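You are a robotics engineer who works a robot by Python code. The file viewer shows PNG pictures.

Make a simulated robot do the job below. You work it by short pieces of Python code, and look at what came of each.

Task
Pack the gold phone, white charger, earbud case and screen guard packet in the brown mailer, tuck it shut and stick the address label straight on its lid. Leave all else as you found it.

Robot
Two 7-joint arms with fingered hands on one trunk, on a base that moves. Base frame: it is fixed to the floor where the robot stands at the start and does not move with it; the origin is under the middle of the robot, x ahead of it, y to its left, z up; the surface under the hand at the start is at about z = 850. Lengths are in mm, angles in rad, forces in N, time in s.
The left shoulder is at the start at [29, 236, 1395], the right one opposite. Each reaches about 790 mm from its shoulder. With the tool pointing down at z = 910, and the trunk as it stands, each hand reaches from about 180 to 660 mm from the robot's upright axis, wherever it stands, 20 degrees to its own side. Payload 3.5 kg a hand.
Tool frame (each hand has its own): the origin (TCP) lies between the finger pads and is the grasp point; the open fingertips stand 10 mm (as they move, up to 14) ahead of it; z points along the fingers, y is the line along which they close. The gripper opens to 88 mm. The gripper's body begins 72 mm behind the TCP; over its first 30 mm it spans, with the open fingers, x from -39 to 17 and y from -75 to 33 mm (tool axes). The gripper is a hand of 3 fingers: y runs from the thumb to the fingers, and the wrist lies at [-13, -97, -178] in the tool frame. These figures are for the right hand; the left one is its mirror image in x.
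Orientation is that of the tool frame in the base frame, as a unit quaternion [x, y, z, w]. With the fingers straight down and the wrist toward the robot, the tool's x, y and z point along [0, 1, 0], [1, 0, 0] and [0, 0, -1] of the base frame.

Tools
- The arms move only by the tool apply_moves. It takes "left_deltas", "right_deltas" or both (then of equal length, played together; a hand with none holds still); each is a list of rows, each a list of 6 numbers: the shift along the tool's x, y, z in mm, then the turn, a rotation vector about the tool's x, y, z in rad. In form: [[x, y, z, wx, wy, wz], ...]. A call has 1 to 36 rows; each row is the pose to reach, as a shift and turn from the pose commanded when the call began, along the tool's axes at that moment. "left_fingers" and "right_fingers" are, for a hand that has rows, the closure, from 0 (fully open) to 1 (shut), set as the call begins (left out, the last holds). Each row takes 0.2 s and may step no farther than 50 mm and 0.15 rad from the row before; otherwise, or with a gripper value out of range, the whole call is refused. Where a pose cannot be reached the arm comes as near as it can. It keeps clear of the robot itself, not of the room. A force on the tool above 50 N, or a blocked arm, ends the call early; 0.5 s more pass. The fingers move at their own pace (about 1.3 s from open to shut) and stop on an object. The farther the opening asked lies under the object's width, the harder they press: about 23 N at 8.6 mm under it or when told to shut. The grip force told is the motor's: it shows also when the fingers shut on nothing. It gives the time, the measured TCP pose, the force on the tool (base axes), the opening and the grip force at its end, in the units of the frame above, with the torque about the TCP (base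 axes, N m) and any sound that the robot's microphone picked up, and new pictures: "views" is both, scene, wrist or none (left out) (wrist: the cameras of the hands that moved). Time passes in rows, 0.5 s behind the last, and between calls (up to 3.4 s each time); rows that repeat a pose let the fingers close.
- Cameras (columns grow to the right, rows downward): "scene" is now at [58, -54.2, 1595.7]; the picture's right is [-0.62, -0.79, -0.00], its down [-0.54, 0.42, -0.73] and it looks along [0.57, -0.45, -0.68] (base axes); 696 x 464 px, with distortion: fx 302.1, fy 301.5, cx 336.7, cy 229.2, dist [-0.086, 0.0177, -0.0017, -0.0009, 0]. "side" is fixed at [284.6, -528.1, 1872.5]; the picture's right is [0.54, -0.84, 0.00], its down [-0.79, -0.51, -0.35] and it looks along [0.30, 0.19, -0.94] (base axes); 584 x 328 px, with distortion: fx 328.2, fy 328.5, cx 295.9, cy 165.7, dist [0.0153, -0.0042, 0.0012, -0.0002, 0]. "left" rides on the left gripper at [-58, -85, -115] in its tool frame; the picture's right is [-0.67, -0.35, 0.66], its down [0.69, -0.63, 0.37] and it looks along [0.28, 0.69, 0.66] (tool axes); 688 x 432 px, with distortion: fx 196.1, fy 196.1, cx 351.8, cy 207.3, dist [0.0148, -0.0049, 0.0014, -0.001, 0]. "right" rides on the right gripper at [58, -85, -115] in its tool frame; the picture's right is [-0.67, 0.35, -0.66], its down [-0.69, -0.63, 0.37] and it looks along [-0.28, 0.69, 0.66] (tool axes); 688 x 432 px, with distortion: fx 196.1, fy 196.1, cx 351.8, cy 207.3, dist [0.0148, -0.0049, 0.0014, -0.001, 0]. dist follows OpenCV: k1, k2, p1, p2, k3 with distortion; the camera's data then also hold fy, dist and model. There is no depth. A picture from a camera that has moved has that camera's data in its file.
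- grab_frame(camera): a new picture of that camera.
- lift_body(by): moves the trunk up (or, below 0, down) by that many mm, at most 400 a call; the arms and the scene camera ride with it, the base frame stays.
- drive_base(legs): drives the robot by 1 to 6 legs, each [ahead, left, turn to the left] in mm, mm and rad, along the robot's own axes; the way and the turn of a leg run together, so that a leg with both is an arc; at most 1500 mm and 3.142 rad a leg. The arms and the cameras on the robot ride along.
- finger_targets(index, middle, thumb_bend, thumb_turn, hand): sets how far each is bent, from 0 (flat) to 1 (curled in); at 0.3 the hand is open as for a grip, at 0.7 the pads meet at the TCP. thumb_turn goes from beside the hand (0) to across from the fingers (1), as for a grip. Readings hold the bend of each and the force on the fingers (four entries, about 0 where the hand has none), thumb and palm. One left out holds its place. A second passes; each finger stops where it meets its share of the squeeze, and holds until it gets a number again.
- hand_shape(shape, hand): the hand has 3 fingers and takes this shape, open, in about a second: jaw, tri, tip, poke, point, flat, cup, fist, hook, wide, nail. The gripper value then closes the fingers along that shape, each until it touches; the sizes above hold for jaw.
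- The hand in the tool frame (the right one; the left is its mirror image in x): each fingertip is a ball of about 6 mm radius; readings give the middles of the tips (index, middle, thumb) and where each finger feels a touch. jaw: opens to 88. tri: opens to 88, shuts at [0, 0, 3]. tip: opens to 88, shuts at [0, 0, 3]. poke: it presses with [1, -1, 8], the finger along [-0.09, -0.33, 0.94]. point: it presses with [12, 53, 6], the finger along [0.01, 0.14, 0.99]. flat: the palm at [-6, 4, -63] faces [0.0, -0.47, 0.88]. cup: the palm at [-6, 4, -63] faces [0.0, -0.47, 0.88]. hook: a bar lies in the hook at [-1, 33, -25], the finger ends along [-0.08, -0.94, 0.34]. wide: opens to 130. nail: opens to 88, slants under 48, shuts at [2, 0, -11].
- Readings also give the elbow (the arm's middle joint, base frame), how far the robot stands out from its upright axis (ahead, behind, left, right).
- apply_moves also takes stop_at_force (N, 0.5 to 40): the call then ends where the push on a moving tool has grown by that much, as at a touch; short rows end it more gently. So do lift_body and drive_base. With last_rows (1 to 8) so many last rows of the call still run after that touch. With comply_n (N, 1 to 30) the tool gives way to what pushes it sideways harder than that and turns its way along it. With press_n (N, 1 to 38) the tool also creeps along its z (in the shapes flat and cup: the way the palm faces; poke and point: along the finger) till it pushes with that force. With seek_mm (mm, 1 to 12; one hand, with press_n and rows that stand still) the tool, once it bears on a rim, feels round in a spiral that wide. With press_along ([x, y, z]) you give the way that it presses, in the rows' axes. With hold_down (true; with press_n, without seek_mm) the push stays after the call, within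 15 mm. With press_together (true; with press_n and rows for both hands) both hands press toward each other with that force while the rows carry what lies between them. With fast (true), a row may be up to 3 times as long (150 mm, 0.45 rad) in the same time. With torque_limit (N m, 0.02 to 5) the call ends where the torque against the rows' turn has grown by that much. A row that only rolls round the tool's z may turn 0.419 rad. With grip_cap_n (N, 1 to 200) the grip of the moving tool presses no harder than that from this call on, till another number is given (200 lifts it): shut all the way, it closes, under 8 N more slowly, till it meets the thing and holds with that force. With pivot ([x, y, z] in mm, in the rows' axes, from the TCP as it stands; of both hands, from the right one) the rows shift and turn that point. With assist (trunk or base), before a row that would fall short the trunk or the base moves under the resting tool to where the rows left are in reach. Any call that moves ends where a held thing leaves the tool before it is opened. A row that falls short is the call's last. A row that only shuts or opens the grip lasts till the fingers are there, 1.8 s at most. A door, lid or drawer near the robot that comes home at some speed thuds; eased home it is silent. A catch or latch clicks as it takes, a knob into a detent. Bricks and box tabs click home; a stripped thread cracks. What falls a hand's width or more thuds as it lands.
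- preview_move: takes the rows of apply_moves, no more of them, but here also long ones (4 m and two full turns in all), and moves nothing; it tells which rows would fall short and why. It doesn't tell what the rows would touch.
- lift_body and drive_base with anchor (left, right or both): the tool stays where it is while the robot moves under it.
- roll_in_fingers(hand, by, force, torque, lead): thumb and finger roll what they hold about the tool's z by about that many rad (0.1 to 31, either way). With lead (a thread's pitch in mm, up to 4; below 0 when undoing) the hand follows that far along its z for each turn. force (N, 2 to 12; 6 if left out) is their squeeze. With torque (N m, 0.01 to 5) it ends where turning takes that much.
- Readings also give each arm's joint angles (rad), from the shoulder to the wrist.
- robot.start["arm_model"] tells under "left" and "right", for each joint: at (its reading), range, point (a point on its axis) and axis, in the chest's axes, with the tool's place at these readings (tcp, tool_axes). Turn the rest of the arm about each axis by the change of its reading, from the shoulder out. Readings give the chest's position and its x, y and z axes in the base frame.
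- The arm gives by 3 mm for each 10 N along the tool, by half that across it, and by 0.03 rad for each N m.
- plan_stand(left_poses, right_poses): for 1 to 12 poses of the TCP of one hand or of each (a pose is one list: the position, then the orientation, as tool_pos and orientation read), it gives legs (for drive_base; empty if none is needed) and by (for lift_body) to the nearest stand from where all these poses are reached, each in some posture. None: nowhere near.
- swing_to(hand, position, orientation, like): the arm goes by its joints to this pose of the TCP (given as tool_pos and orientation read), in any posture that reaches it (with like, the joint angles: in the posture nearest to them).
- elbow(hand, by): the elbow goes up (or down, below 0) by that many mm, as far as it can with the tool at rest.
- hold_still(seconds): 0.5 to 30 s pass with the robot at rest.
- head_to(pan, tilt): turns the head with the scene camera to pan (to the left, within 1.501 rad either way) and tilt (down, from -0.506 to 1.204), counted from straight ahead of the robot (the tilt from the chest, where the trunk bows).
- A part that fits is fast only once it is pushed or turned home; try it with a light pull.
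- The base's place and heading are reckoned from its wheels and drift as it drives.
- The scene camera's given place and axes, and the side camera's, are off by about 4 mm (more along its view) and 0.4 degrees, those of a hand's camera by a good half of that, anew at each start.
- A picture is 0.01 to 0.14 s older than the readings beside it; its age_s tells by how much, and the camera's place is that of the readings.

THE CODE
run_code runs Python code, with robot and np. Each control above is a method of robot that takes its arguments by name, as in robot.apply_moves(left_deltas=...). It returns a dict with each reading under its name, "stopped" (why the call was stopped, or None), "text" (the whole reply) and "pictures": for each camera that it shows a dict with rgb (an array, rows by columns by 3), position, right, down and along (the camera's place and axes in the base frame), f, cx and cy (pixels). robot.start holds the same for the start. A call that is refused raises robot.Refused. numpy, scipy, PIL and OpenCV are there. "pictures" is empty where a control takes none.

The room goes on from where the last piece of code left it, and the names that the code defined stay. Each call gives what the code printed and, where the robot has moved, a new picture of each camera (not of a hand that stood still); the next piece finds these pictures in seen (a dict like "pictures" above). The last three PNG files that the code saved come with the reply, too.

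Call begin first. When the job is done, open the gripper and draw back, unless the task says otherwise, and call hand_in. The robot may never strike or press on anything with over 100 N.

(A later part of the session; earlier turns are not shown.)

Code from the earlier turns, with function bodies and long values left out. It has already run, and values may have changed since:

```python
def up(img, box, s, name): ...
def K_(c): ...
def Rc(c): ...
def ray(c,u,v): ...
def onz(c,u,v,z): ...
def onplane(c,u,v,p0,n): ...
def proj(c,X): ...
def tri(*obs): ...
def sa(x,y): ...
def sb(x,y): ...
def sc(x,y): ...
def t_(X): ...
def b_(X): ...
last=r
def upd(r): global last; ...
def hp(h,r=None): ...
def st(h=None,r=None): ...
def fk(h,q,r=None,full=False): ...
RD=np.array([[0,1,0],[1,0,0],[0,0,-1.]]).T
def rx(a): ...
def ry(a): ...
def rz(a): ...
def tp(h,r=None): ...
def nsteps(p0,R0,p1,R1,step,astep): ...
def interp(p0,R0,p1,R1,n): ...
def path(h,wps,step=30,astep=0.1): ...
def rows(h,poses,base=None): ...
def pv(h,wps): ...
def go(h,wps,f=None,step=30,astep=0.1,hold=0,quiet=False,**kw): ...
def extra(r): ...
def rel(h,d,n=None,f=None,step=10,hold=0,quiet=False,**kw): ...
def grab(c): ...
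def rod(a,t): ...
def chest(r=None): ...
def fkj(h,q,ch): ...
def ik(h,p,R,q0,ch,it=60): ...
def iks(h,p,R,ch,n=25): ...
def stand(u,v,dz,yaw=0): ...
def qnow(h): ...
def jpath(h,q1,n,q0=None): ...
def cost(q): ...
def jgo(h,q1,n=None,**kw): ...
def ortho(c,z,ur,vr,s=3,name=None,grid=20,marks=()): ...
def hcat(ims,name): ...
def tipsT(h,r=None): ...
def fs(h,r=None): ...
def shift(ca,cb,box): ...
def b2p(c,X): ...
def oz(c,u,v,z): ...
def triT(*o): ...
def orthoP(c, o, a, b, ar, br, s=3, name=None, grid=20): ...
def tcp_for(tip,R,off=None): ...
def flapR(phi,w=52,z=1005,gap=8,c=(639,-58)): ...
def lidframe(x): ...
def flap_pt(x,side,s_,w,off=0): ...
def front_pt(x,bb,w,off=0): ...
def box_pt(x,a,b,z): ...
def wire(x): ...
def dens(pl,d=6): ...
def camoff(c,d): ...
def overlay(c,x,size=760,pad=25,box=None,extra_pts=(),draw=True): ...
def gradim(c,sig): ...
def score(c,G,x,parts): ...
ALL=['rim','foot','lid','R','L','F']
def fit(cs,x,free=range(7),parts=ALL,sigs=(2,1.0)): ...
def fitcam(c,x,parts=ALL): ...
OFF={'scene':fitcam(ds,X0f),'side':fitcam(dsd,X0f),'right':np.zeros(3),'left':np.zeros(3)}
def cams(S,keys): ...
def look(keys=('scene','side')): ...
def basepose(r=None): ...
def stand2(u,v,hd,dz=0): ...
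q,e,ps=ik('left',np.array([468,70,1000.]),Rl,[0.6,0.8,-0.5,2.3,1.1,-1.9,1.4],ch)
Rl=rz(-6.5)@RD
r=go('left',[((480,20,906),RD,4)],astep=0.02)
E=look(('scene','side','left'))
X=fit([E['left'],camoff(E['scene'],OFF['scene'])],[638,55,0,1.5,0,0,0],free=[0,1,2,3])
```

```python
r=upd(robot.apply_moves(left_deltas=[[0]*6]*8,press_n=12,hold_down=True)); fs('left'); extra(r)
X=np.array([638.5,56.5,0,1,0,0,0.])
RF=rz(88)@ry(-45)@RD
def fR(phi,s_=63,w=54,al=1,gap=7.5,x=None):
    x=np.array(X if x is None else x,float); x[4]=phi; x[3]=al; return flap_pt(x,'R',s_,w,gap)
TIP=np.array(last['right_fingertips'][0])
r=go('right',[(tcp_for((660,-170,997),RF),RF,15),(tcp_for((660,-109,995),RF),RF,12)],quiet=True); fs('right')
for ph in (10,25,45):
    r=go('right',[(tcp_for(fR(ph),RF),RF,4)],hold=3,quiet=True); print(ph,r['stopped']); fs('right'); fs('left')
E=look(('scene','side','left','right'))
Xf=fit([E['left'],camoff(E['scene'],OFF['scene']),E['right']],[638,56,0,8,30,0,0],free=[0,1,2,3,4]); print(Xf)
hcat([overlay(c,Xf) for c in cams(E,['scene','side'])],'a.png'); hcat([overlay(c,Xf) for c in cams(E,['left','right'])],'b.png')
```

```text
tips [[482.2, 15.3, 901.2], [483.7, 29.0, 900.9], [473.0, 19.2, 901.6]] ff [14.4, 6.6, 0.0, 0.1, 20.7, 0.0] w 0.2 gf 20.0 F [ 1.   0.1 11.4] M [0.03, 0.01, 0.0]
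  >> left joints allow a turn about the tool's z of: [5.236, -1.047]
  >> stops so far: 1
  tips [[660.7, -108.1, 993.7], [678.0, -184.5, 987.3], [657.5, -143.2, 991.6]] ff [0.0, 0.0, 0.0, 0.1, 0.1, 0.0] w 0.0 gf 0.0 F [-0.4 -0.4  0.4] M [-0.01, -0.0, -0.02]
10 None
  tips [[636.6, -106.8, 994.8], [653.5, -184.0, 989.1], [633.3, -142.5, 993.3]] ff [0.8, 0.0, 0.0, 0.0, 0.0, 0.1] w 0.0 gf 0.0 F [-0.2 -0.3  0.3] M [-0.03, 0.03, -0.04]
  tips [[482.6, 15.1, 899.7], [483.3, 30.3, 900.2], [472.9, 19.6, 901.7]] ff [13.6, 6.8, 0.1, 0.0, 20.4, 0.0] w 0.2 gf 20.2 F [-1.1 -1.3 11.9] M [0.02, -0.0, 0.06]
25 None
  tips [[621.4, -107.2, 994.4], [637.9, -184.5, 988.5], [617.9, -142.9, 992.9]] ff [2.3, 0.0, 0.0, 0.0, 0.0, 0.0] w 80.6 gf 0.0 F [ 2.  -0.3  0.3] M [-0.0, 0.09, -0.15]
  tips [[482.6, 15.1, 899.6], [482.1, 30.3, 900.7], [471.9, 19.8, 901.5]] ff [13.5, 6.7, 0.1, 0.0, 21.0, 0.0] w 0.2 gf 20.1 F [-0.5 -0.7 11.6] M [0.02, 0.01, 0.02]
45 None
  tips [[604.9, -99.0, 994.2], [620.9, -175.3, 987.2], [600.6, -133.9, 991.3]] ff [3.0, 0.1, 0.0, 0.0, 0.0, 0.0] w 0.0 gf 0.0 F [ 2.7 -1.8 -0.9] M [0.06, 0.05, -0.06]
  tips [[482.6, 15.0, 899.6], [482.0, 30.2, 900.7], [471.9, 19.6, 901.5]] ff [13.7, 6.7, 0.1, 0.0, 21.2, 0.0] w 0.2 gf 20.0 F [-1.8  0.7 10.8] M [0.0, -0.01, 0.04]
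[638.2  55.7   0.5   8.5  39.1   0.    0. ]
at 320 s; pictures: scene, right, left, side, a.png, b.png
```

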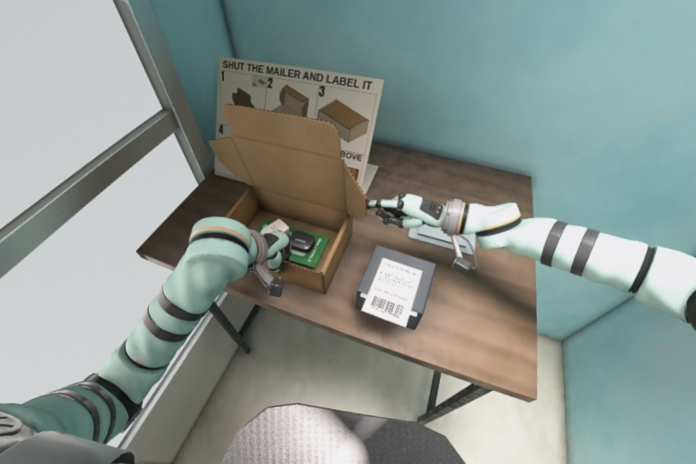

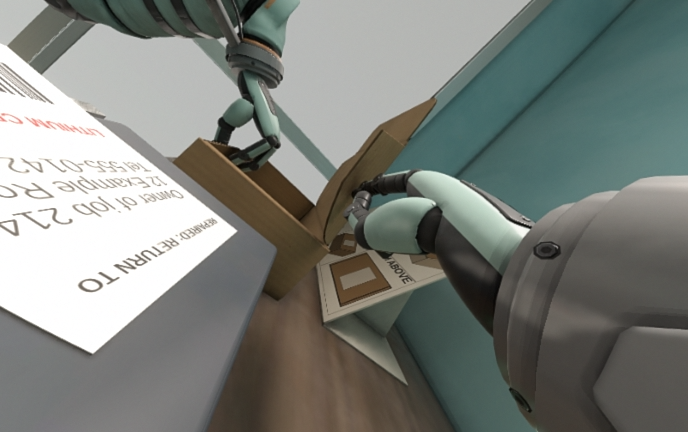

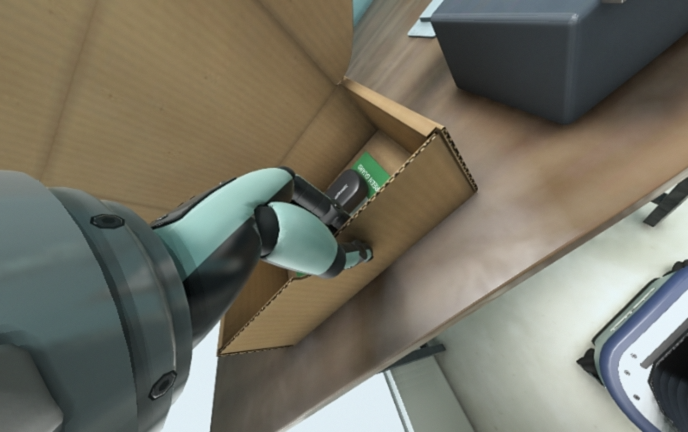

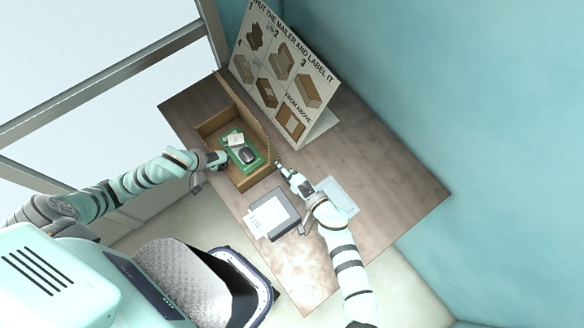

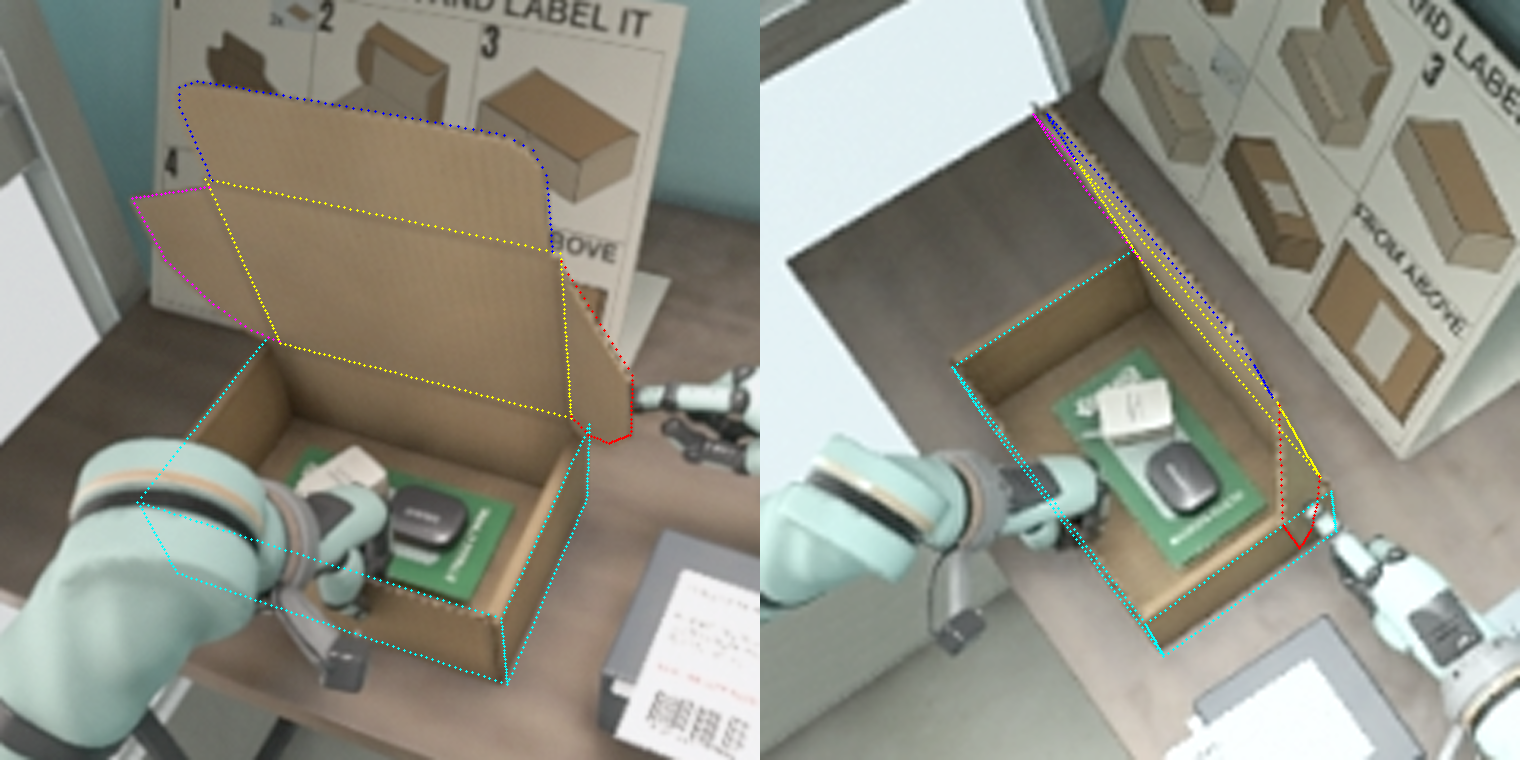

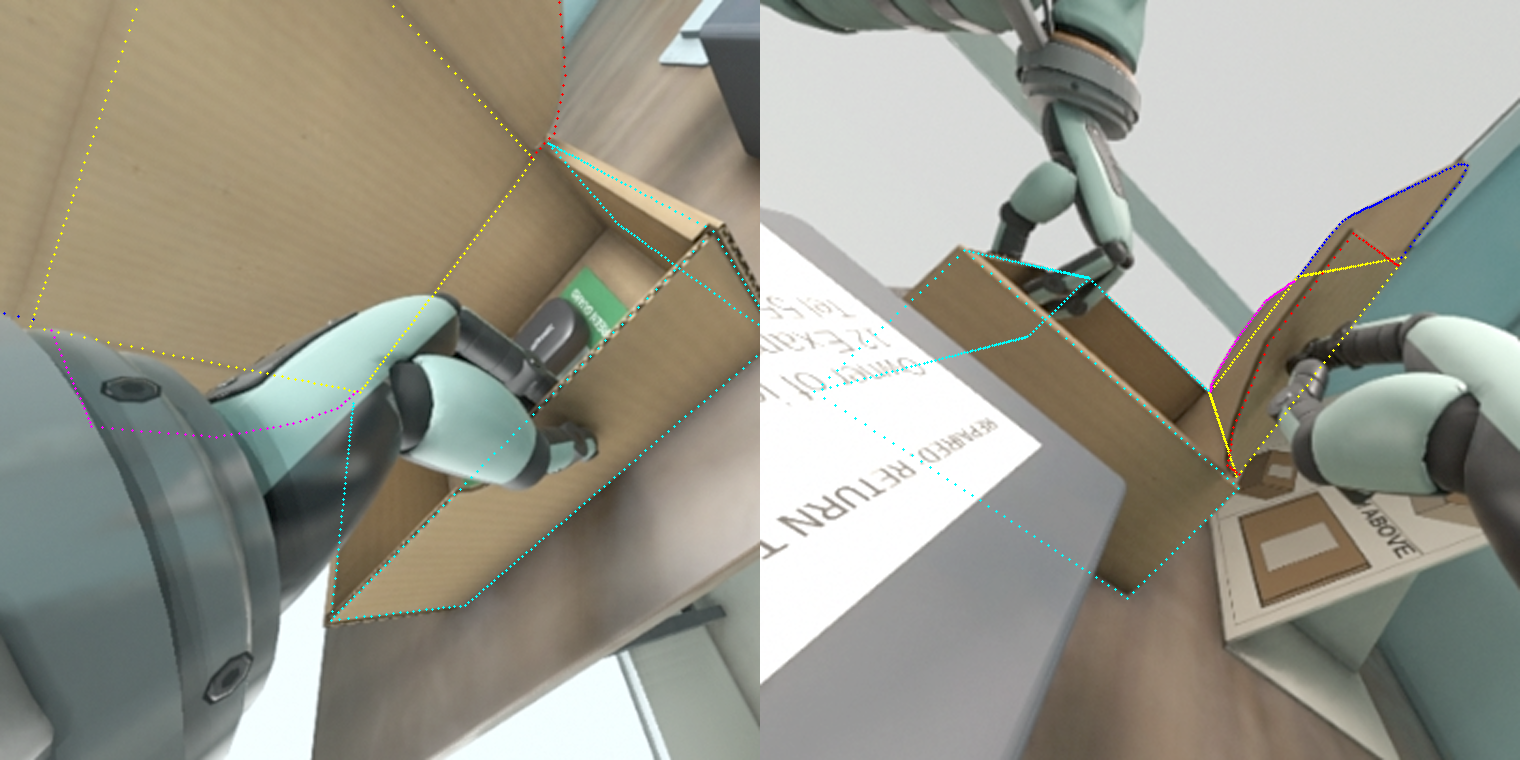

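```python
for ph,al in ((62,5),(80,3),(100,0),(115,-2),(128,-3)):
    r=go('right',[(tcp_for(fR(ph,al=al),RF),RF,4)],hold=2,quiet=True); print(ph,r['stopped']); fs('right')
    if r['stopped'] or r['right_finger forces'][0]>8: break
fs('left')
E=look(('scene','side','left','right'))
Xf=fit([camoff(E['scene'],OFF['scene']),E['right']],[638,56,0,-2,125,0,0],free=[0,1,2,3,4]); print(Xf)
hcat([overlay(c,Xf) for c in cams(E,['scene','side'])],'a.png')
```

```text
62 None
  tips [[588.7, -84.4, 993.5], [605.6, -161.8, 985.6], [585.4, -120.3, 989.8]] ff [2.0, 0.0, 0.0, 0.0, 0.0, 0.1] w 0.0 gf 0.1 F [ 1.2 -1.4  0.7] M [0.1, 0.06, -0.01]
80 None
  tips [[581.1, -72.4, 991.9], [599.4, -148.0, 985.0], [579.2, -106.5, 989.3]] ff [2.1, 0.0, 0.0, 0.1, 0.0, 0.1] w 80.6 gf 0.0 F [ 1.  -1.7  1.8] M [0.06, 0.06, 0.0]
100 None
  tips [[583.4, -55.1, 994.7], [600.8, -130.2, 989.5], [580.5, -88.7, 993.7]] ff [1.9, 0.0, 0.0, 0.1, 0.0, 0.1] w 80.6 gf 0.0 F [-1.2 -1.5 -0.8] M [0.04, 0.01, -0.02]
115 None
  tips [[589.0, -39.9, 996.4], [605.7, -115.4, 989.2], [585.4, -74.0, 993.7]] ff [1.9, 0.0, 0.0, 0.0, 0.0, 0.0] w 0.0 gf 0.1 F [ 0.  -2.1 -0.4] M [0.07, -0.04, 0.05]
128 None
  tips [[595.0, -27.1, 998.9], [612.0, -102.6, 992.2], [591.5, -61.2, 996.2]] ff [1.4, 0.0, 0.0, 0.0, 0.0, 0.0] w 80.8 gf 0.0 F [ 0.2 -1.5 -0.3] M [0.09, -0.01, 0.05]
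  tips [[482.6, 15.2, 899.4], [482.8, 30.2, 900.5], [473.0, 20.3, 901.3]] ff [13.9, 6.8, 0.0, 0.0, 20.5, 0.0] w 0.2 gf 20.2 F [ 1.   0.4 10.9] M [-0.01, -0.0, -0.01]
[640.8  55.3   0.4  -6.5 129.9   0.    0. ]
at 327 s; pictures: scene, right, side, a.png
```

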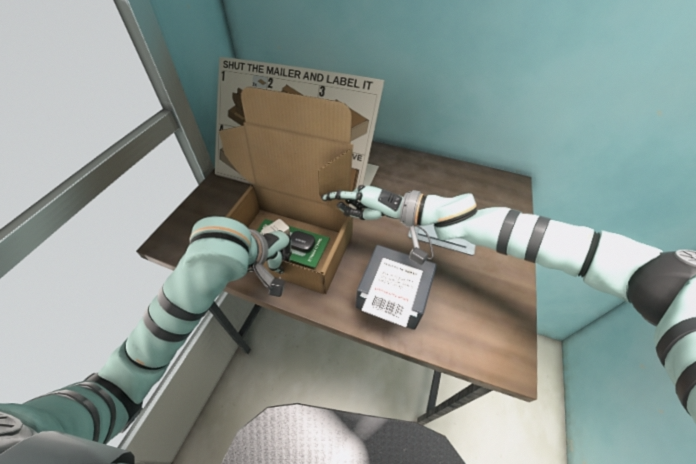

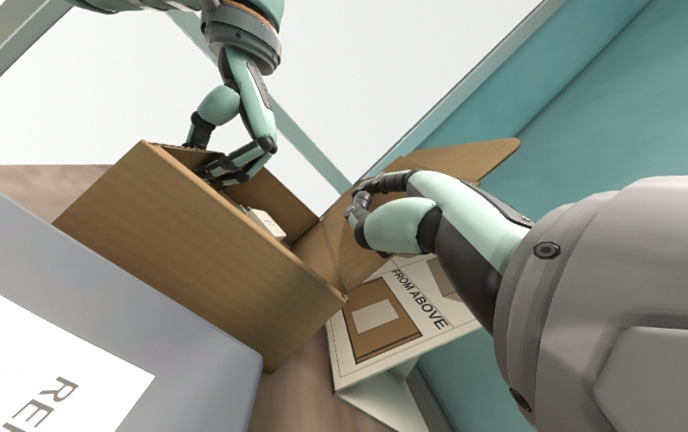

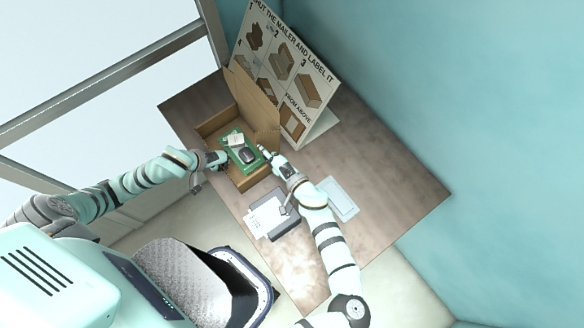

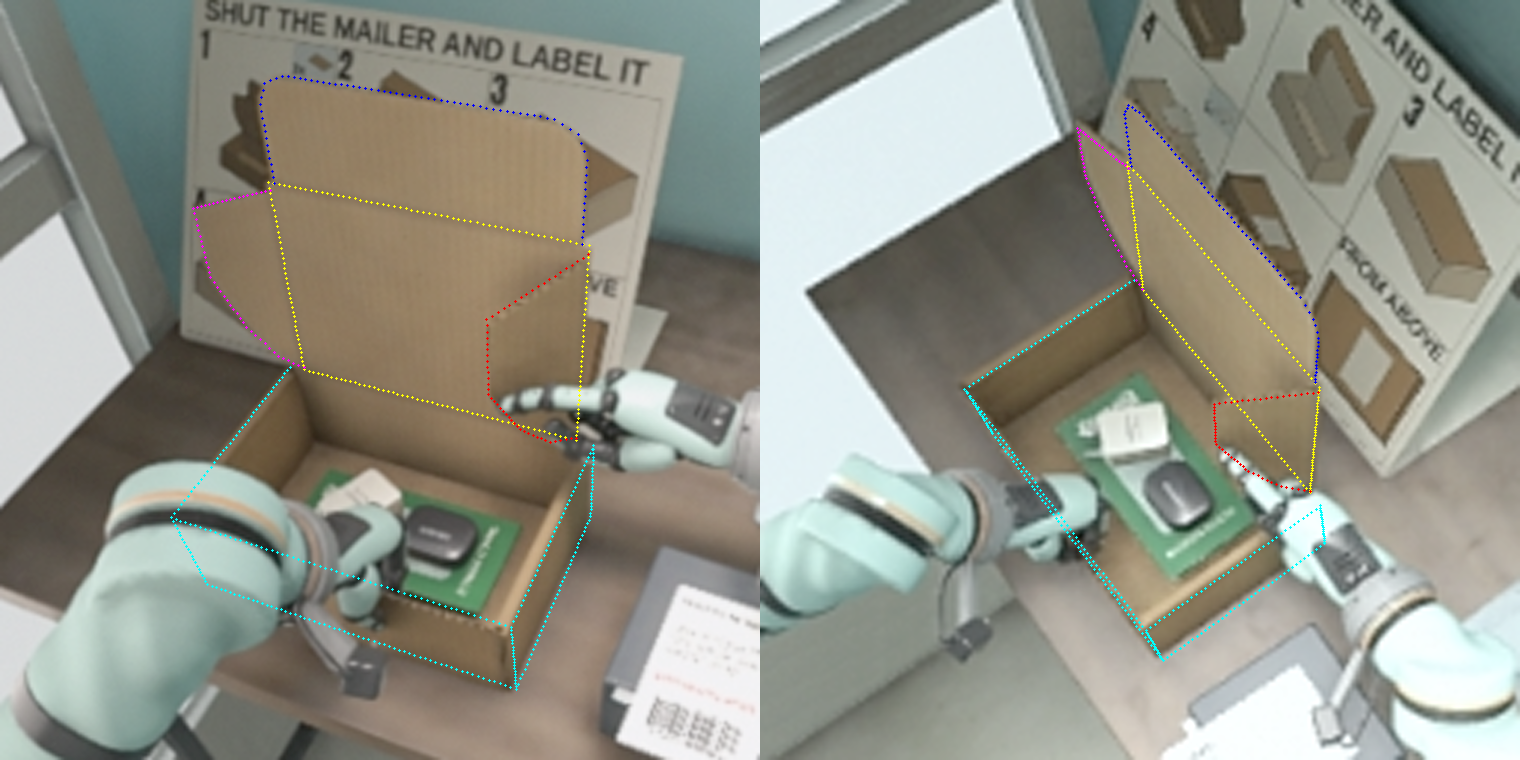

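```python
r=go('right',[(tcp_for(fR(ph,al=0,gap=9),RF),RF,6) for ph in (110,90,70,55)]+[(tcp_for((595,-150,1000),RF),RF,10)],quiet=True); fs('right')
r=upd(robot.hold_still(seconds=2))
E=look(('scene','side','left','right'))
best=None
def multi(cs,x,idx,vals,free,parts=ALL):
    res=[]
    for v in vals:
        y=np.array(x,float); y[idx]=v; y=fit(cs,y,free=free,parts=parts); Gs=[gradim(c,1.) for c in cs]
        res.append((sum(score(c,G,y,parts) for c,G in zip(cs,Gs)),y))
    res.sort(key=lambda t:-t[0]); return res[0][1]
Xf=multi(cams(E,['scene','side','right']),[639,56,0,0,90,0,0],4,(60,75,90,105),[0,1,2,3,4]); print(Xf)
hcat([overlay(c,Xf) for c in cams(E,['scene','side'])],'a.png')
```

```text
tips [[593.5, -149.4, 1000.2], [610.6, -225.3, 993.8], [590.5, -183.7, 997.9]] ff [0.1, 0.0, 0.0, 0.0, 0.1, 0.0] w 0.0 gf 0.0 F [-0.2  0.5 -0.7] M [0.02, 0.01, 0.01]
[639.4  53.4  -2.    9.4  63.6   0.    0. ]
at 334 s; pictures: scene, right, side, a.png
```

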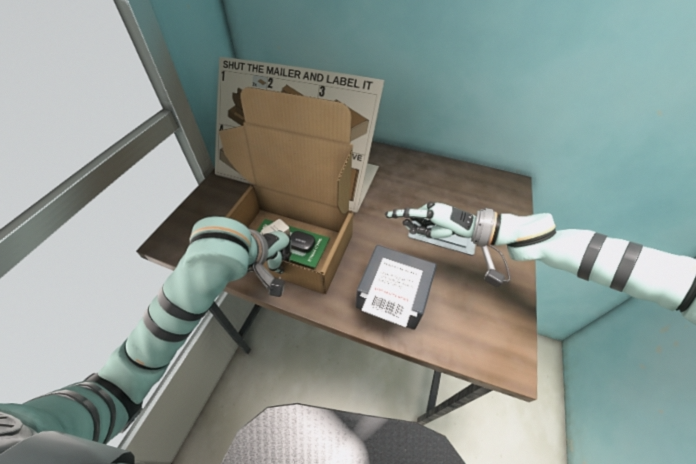

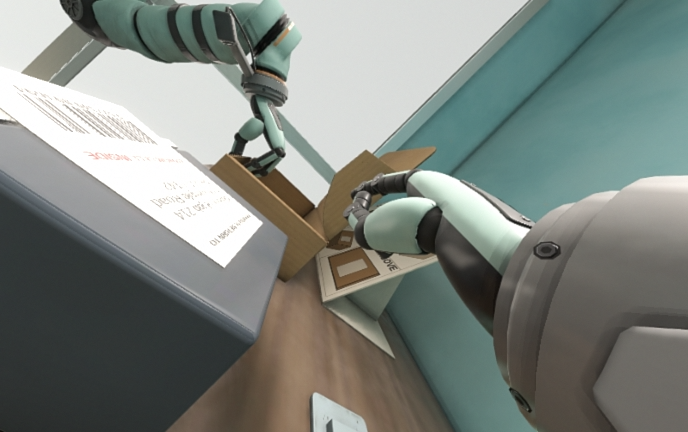

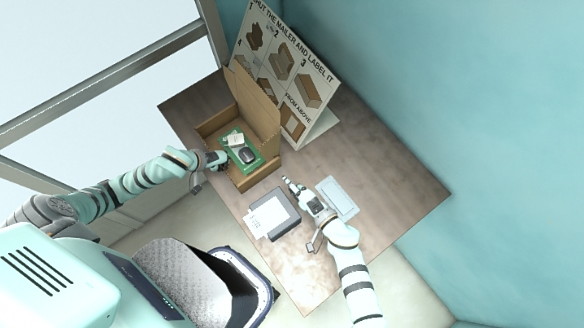

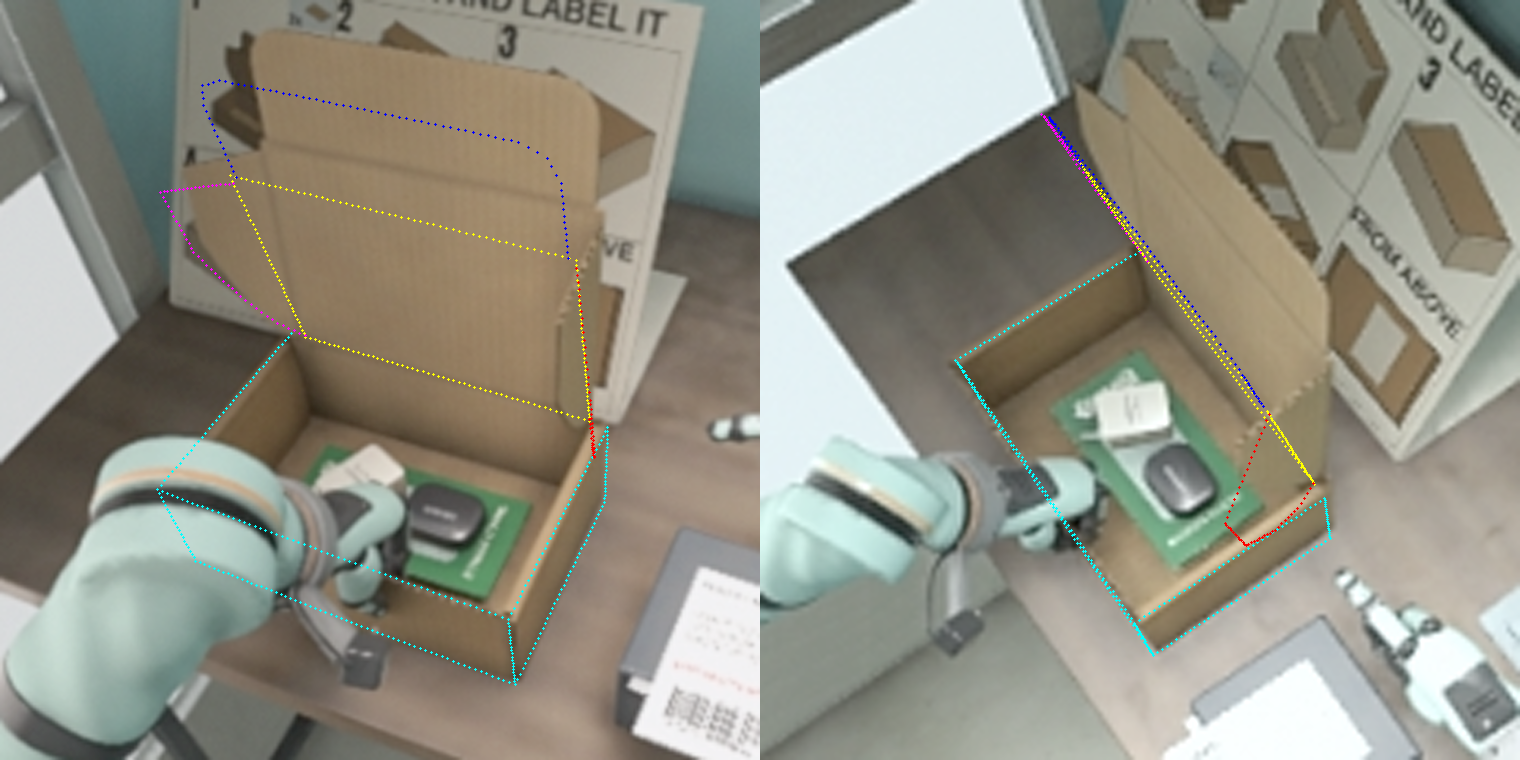

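```python
def scan(cs,x,idx,rng_,parts,sig=1.0,show=True):
    Gs=[[g*sig for g in gradim(c,sig)] for c in cs]; vals=np.arange(*rng_); sc=[]
    for v in vals:
        y=np.array(x,float); y[idx]=v; sc.append(sum(score(c,G,y,parts) for c,G in zip(cs,Gs)))
    sc=np.array(sc); pk=[i for i in range(len(sc)) if sc[i]>=sc[max(0,i-2):i+3].max()]; pk.sort(key=lambda i:-sc[i])
    if show: print('idx',idx,[(float(vals[i]),round(float(sc[i]),1)) for i in pk[:3]])
    y=np.array(x,float); y[idx]=vals[pk[0]]; return y
cs=cams(E,['scene','side','right'])
Xf=scan(cs,[640,55.5,0.4,-6,90,0,0],3,(-20,20,0.5),['lid','F','L']); Xf=scan(cs,Xf,4,(40,140,1.5),['R'])
hcat([overlay(c,Xf) for c in cams(E,['scene','side'])],'a.png')
```

```text
idx 3 [(-7.0, 245.8), (-19.5, 201.2), (-14.0, 176.7)]
idx 4 [(88.0, 49.7), (71.5, 40.3), (53.5, 39.7)]
at 334 s; pictures: a.png
```

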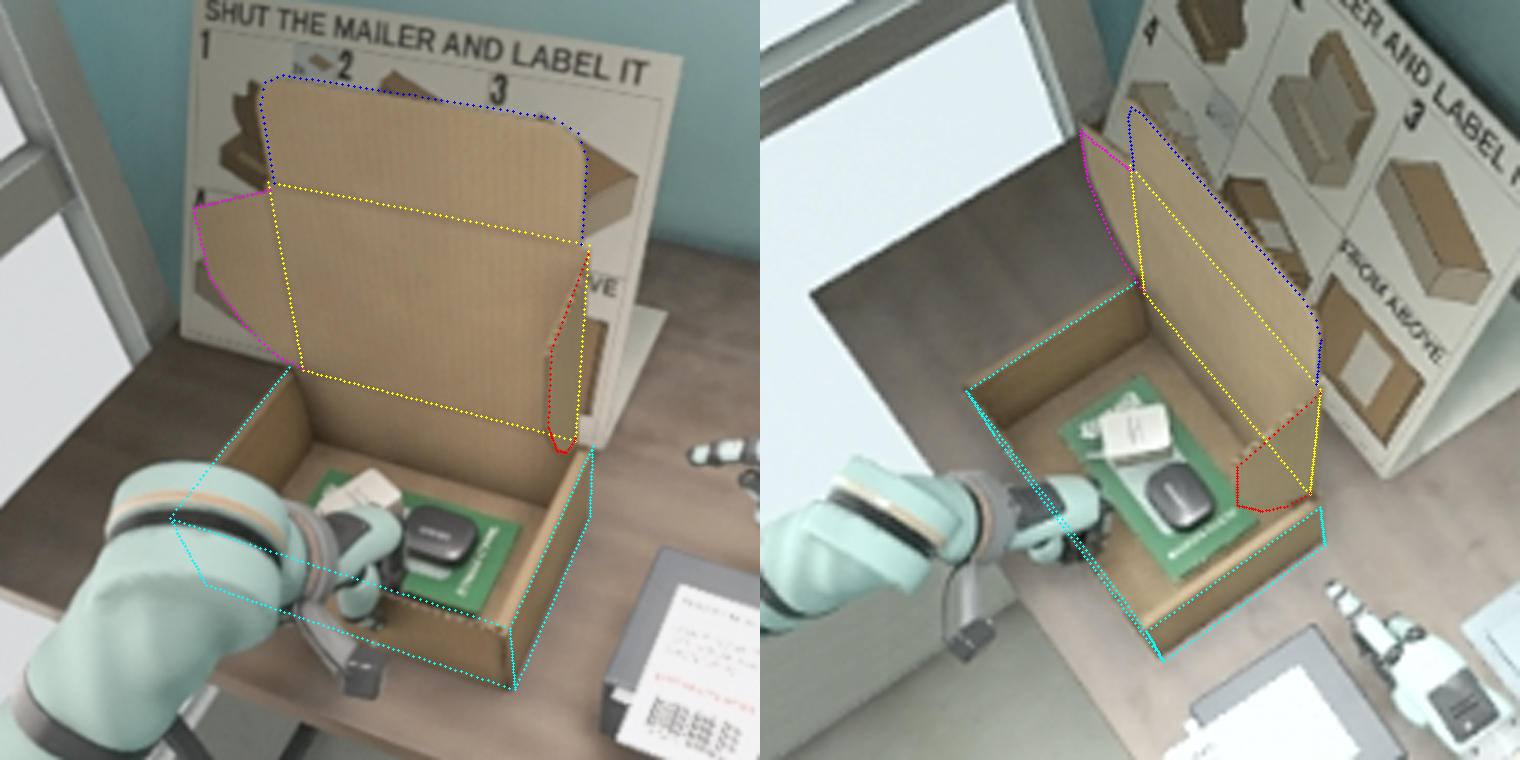

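```python
X=np.array([640,55.5,0.3,-7,88,0,0.])
r=go('right',[(tcp_for(fR(70,al=-7),RF),RF,12)]+[(tcp_for(fR(ph,al=-7),RF),RF,5) for ph in (90,110,125,136)],hold=3,quiet=True); fs('right')
E=look(('scene','side','right')); cs=cams(E,['scene','side','right'])
Xf=scan(cs,X,3,(-20,5,0.5),['lid','F','L']); Xf=scan(cs,Xf,4,(110,160,1),['R'])
r=go('right',[(tcp_for(fR(ph,al=-7,gap=9),RF),RF,6) for ph in (115,95,75)]+[(tcp_for((595,-150,1000),RF),RF,10)],quiet=True); fs('right')
r=upd(robot.hold_still(seconds=2))
E=look(('scene','side','right')); cs=cams(E,['scene','side','right'])
Xf=scan(cs,X,3,(-20,5,0.5),['lid','F','L']); Xf=scan(cs,Xf,4,(70,120,1),['R'])
hcat([overlay(c,Xf) for c in cams(E,['scene','side'])],'a.png')
```

```text
tips [[606.2, -22.1, 998.3], [622.5, -98.5, 991.1], [602.3, -57.0, 995.2]] ff [1.6, 0.1, 0.0, 0.0, 0.0, 0.0] w 80.6 gf 0.0 F [-1.2 -1.4 -0.5] M [0.05, -0.02, 0.07]
idx 3 [(-9.0, 255.2), (-14.0, 195.9), (-20.0, 172.3)]
idx 4 [(145.0, 44.5), (139.0, 43.8), (119.0, 27.9)]
  tips [[594.3, -150.2, 1001.9], [611.7, -227.0, 994.8], [591.7, -185.4, 999.3]] ff [0.0, 0.1, 0.0, 0.1, 0.0, 0.0] w 80.6 gf 0.0 F [-0.2 -0.2  0.3] M [-0.01, -0.03, -0.01]
idx 3 [(-8.5, 234.2), (-18.5, 191.5), (-14.0, 186.5)]
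idx 4 [(99.0, 46.4), (94.0, 44.7), (70.0, 39.6)]
at 345 s; pictures: scene, right, side, a.png
```

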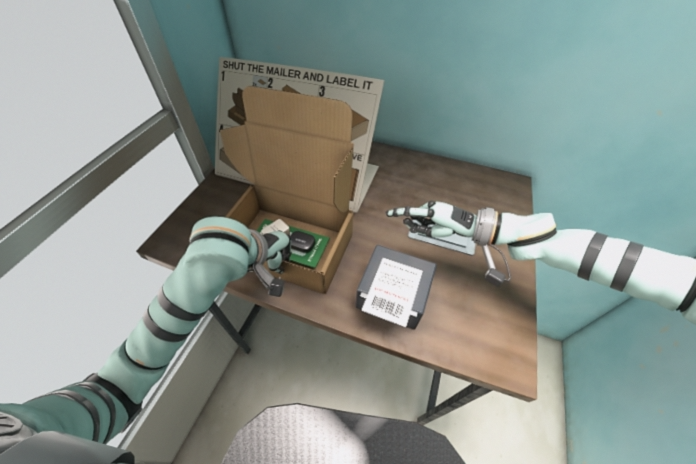

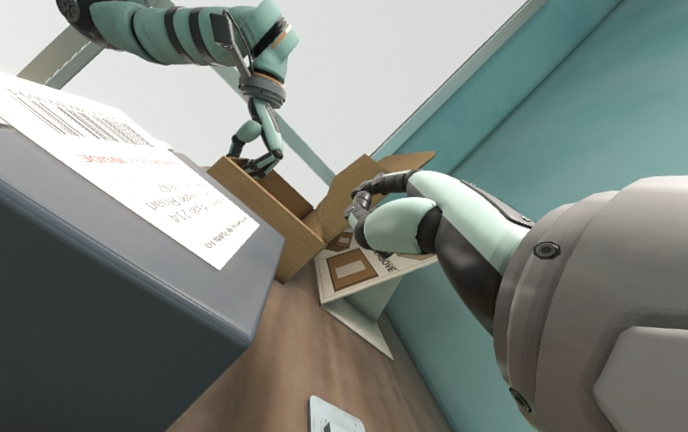

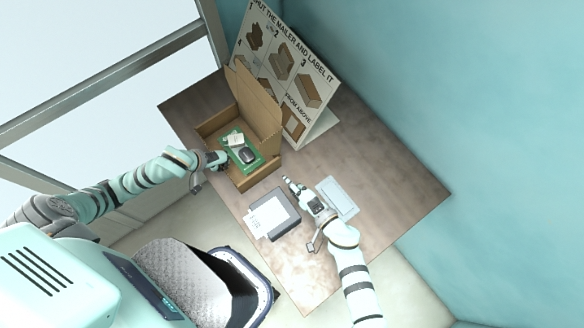

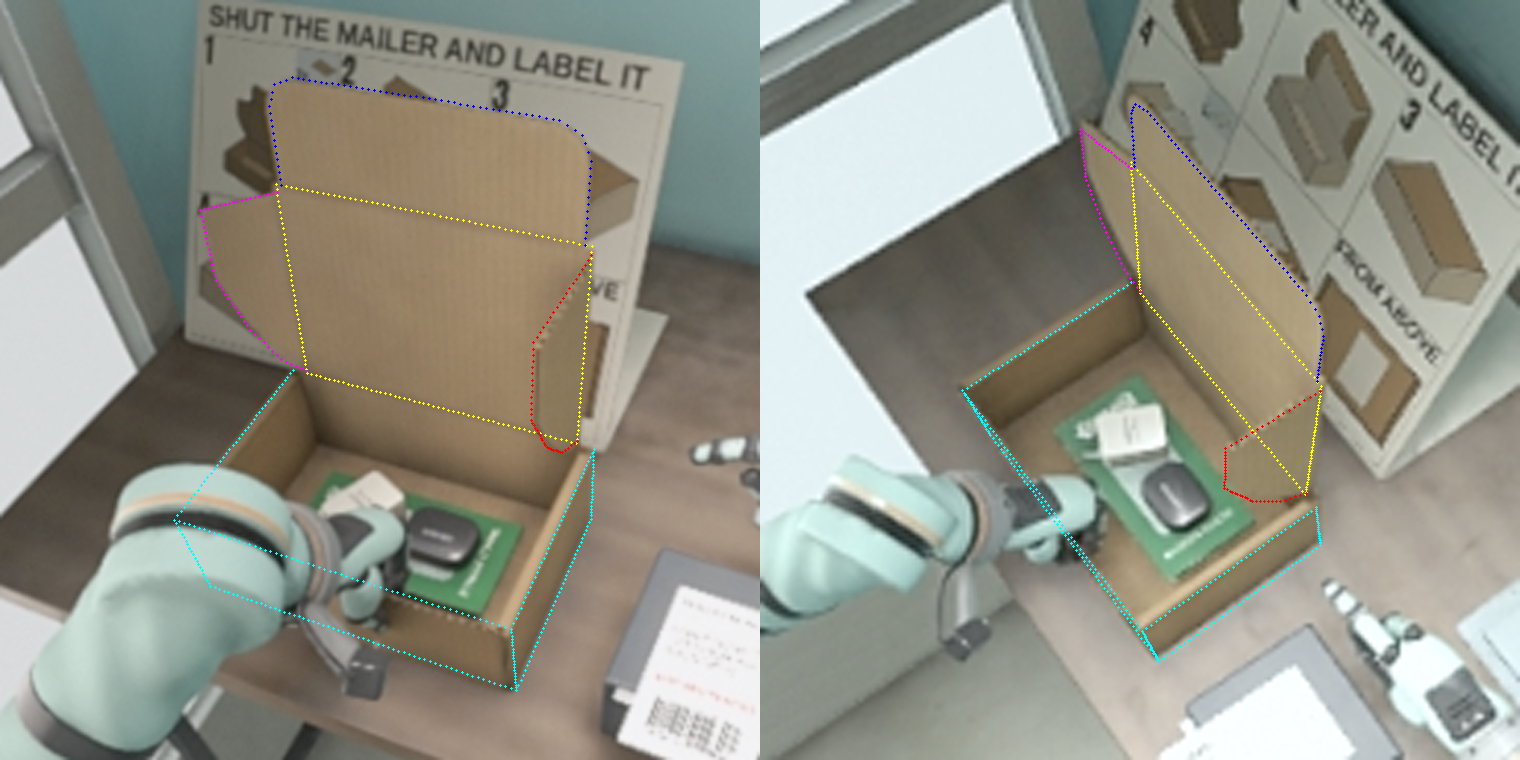

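```python
X=np.array([640,55.5,0.3,-8.5,96,0,0.])
r=upd(robot.apply_moves(left_deltas=[[0,0,-2,0,0,0]]*4,left_fingers=0.6)); fs('left'); extra(r)
RL=rx(-30)@ry(5)@RD
r=go('left',[((479,20,975),RD,12),((500,150,1020),rx(-15)@RD,20),((530,215,1020),RL,20)],astep=0.07)
r=upd(robot.finger_targets(index=0.5,middle=0.5,thumb_bend=0.1,thumb_turn=0.3,hand='left')); print(r['left_fingertips'],r['left_bend']); fs('left')
wr=[((560,-200,1040),rz(60)@ry(-20)@RD),((490,-40,1020),rz(15)@RD),((481,25,980),RD),((481,25,906),RD)]
print(pv('right',wr)); st('right')
```

```text
tips [[501.3, 14.5, 894.8], [500.7, 28.6, 896.2], [456.6, 19.9, 896.3]] ff [0.1, 0.1, 0.0, 0.0, 0.0, 0.0] w 28.8 gf 0.1 F [-0.5  0.6  0.3] M [-0.0, 0.01, 0.01]
  >> left joints allow a turn about the tool's z of: [5.236, -1.047]
  >> stops so far: 1
left T [ 529.8  216.2 1020.1] y [0.996, -0.049, -0.073] z [-0.088, -0.502, -0.861] F [-0.2  0.2  0.9] w 33.7 gf 0.1 elb [ 235.2  218.7 1010.6] q [0.597, 0.646, 0.389, 1.588, 1.965, -2.278, 0.892]
  >> left joints allow a turn about the tool's z of: [1.047, -2.269]
  >> stops so far: 1
[[-4.9, 28.1, 4.0], [9.4, 27.8, 3.1], [-28.5, -62.8, -7.8]] [0.5, 0.5, 0.09, 0.77]
  tips [[557.6, 208.7, 1016.7], [557.4, 221.6, 1010.4], [468.0, 198.5, 1045.5]] ff [0.1, 0.1, 0.0, 0.1, 0.0, 0.0] w 80.0 gf 0.1 F [ 0.3 -0.6  0.4] M [0.0, -0.01, 0.01]
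every row is in reach
right fingertips at the last pose, as now bent (base frame): [[512.0, -143.0, 906.0], [450.0, -143.0, 954.0], [488.0, -133.0, 929.0]]
right T [ 607.3 -187.9  964.3] y [0.031, 0.703, 0.71] z [0.025, 0.71, -0.704] F [ 0.   0.  -0.1] w 80.6 gf 0.1 elb [ 465.7 -607.8 1127.7] q [1.035, 1.026, -1.297, 1.681, -0.007, 0.531, 0.923]
at 352 s; pictures: scene, left, side
```

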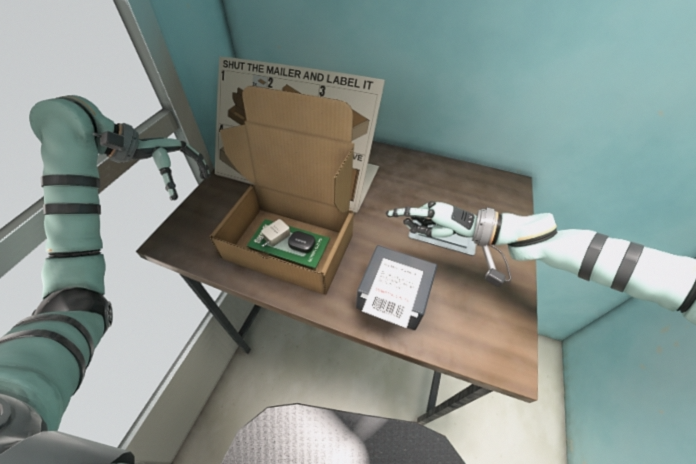

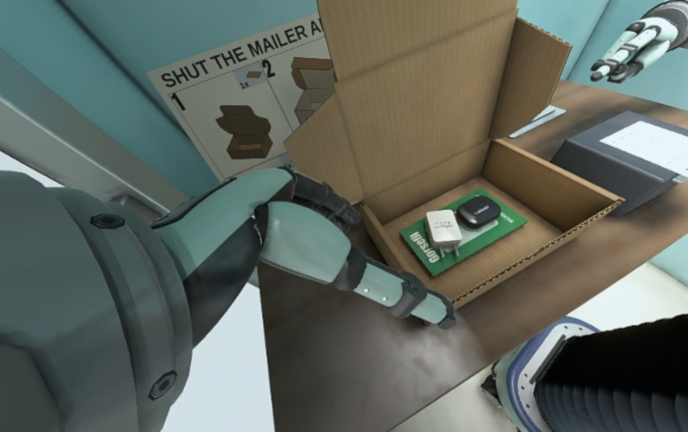

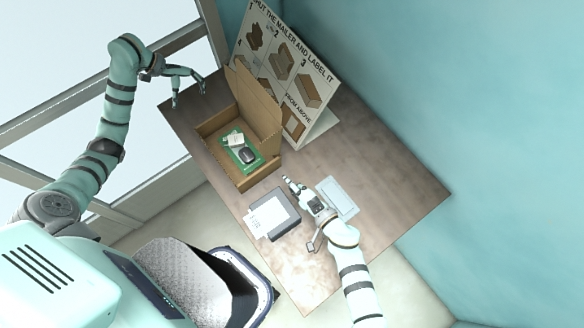

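```python
r=go('right',[((570,-220,1030),rz(70)@ry(-30)@RD)],step=20,astep=0.08)
r=upd(robot.hand_shape(shape='jaw',hand='right'))
r=go('right',[((490,-60,1020),rz(15)@RD),((481,15,985),RD)],step=20,astep=0.08,f=0.58); fs('right')
E=look(('scene','side','left','right'))
ortho(E['right'],931,(430,650),(-100,220),4,'a.png',marks=[box_pt(X,-157,b,931) for b in (-124,-40,0,124)]+[box_pt(X,0,124,931)])
Xl=fit([E['left']],X,free=[0,1,2,3,4],sigs=(1.3,0.8)); print(Xl)
hcat([overlay(E['left'],Xl),overlay(camoff(E['scene'],OFF['scene']),Xl)],'b.png')
```

```text
right T [ 568.  -219.  1029.7] y [0.293, 0.816, 0.499] z [0.175, 0.467, -0.867] F [-0.4  0.4 -0.8] w 80.6 gf 0.1 elb [ 447.7 -649.  1235.6] q [1.37, 1.33, -1.504, 2.231, 0.325, -0.232, 1.306]
  >> right joints allow a turn about the tool's z of: [1.571, -4.712]
  >> stops so far: 1
right T [479.7  13.9 985.9] y [1.0, 0.004, -0.002] z [-0.002, -0.006, -1.0] F [-0.6 -0.3  0.7] w 37.6 gf 0.0 elb [ 461.  -263.3 1257.1] q [1.929, 0.04, -1.583, 1.47, 1.775, -1.833, 2.665]
  >> right joints allow a turn about the tool's z of: [0.175, -2.967]
  >> stops so far: 1
  tips [[503.6, 19.1, 982.2], [503.4, 4.6, 983.3], [453.5, 14.1, 983.8]] ff [0.0, 0.0, 0.1, 0.0, 0.0, 0.0] w 37.6 gf 0.0 F [-0.6 -0.3  0.7] M [0.02, -0.02, -0.01]
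[642.2  55.3  -0.3  -7.9  93.1   0.    0. ]
at 359 s; pictures: scene, right, left, side, a.png, b.png
```

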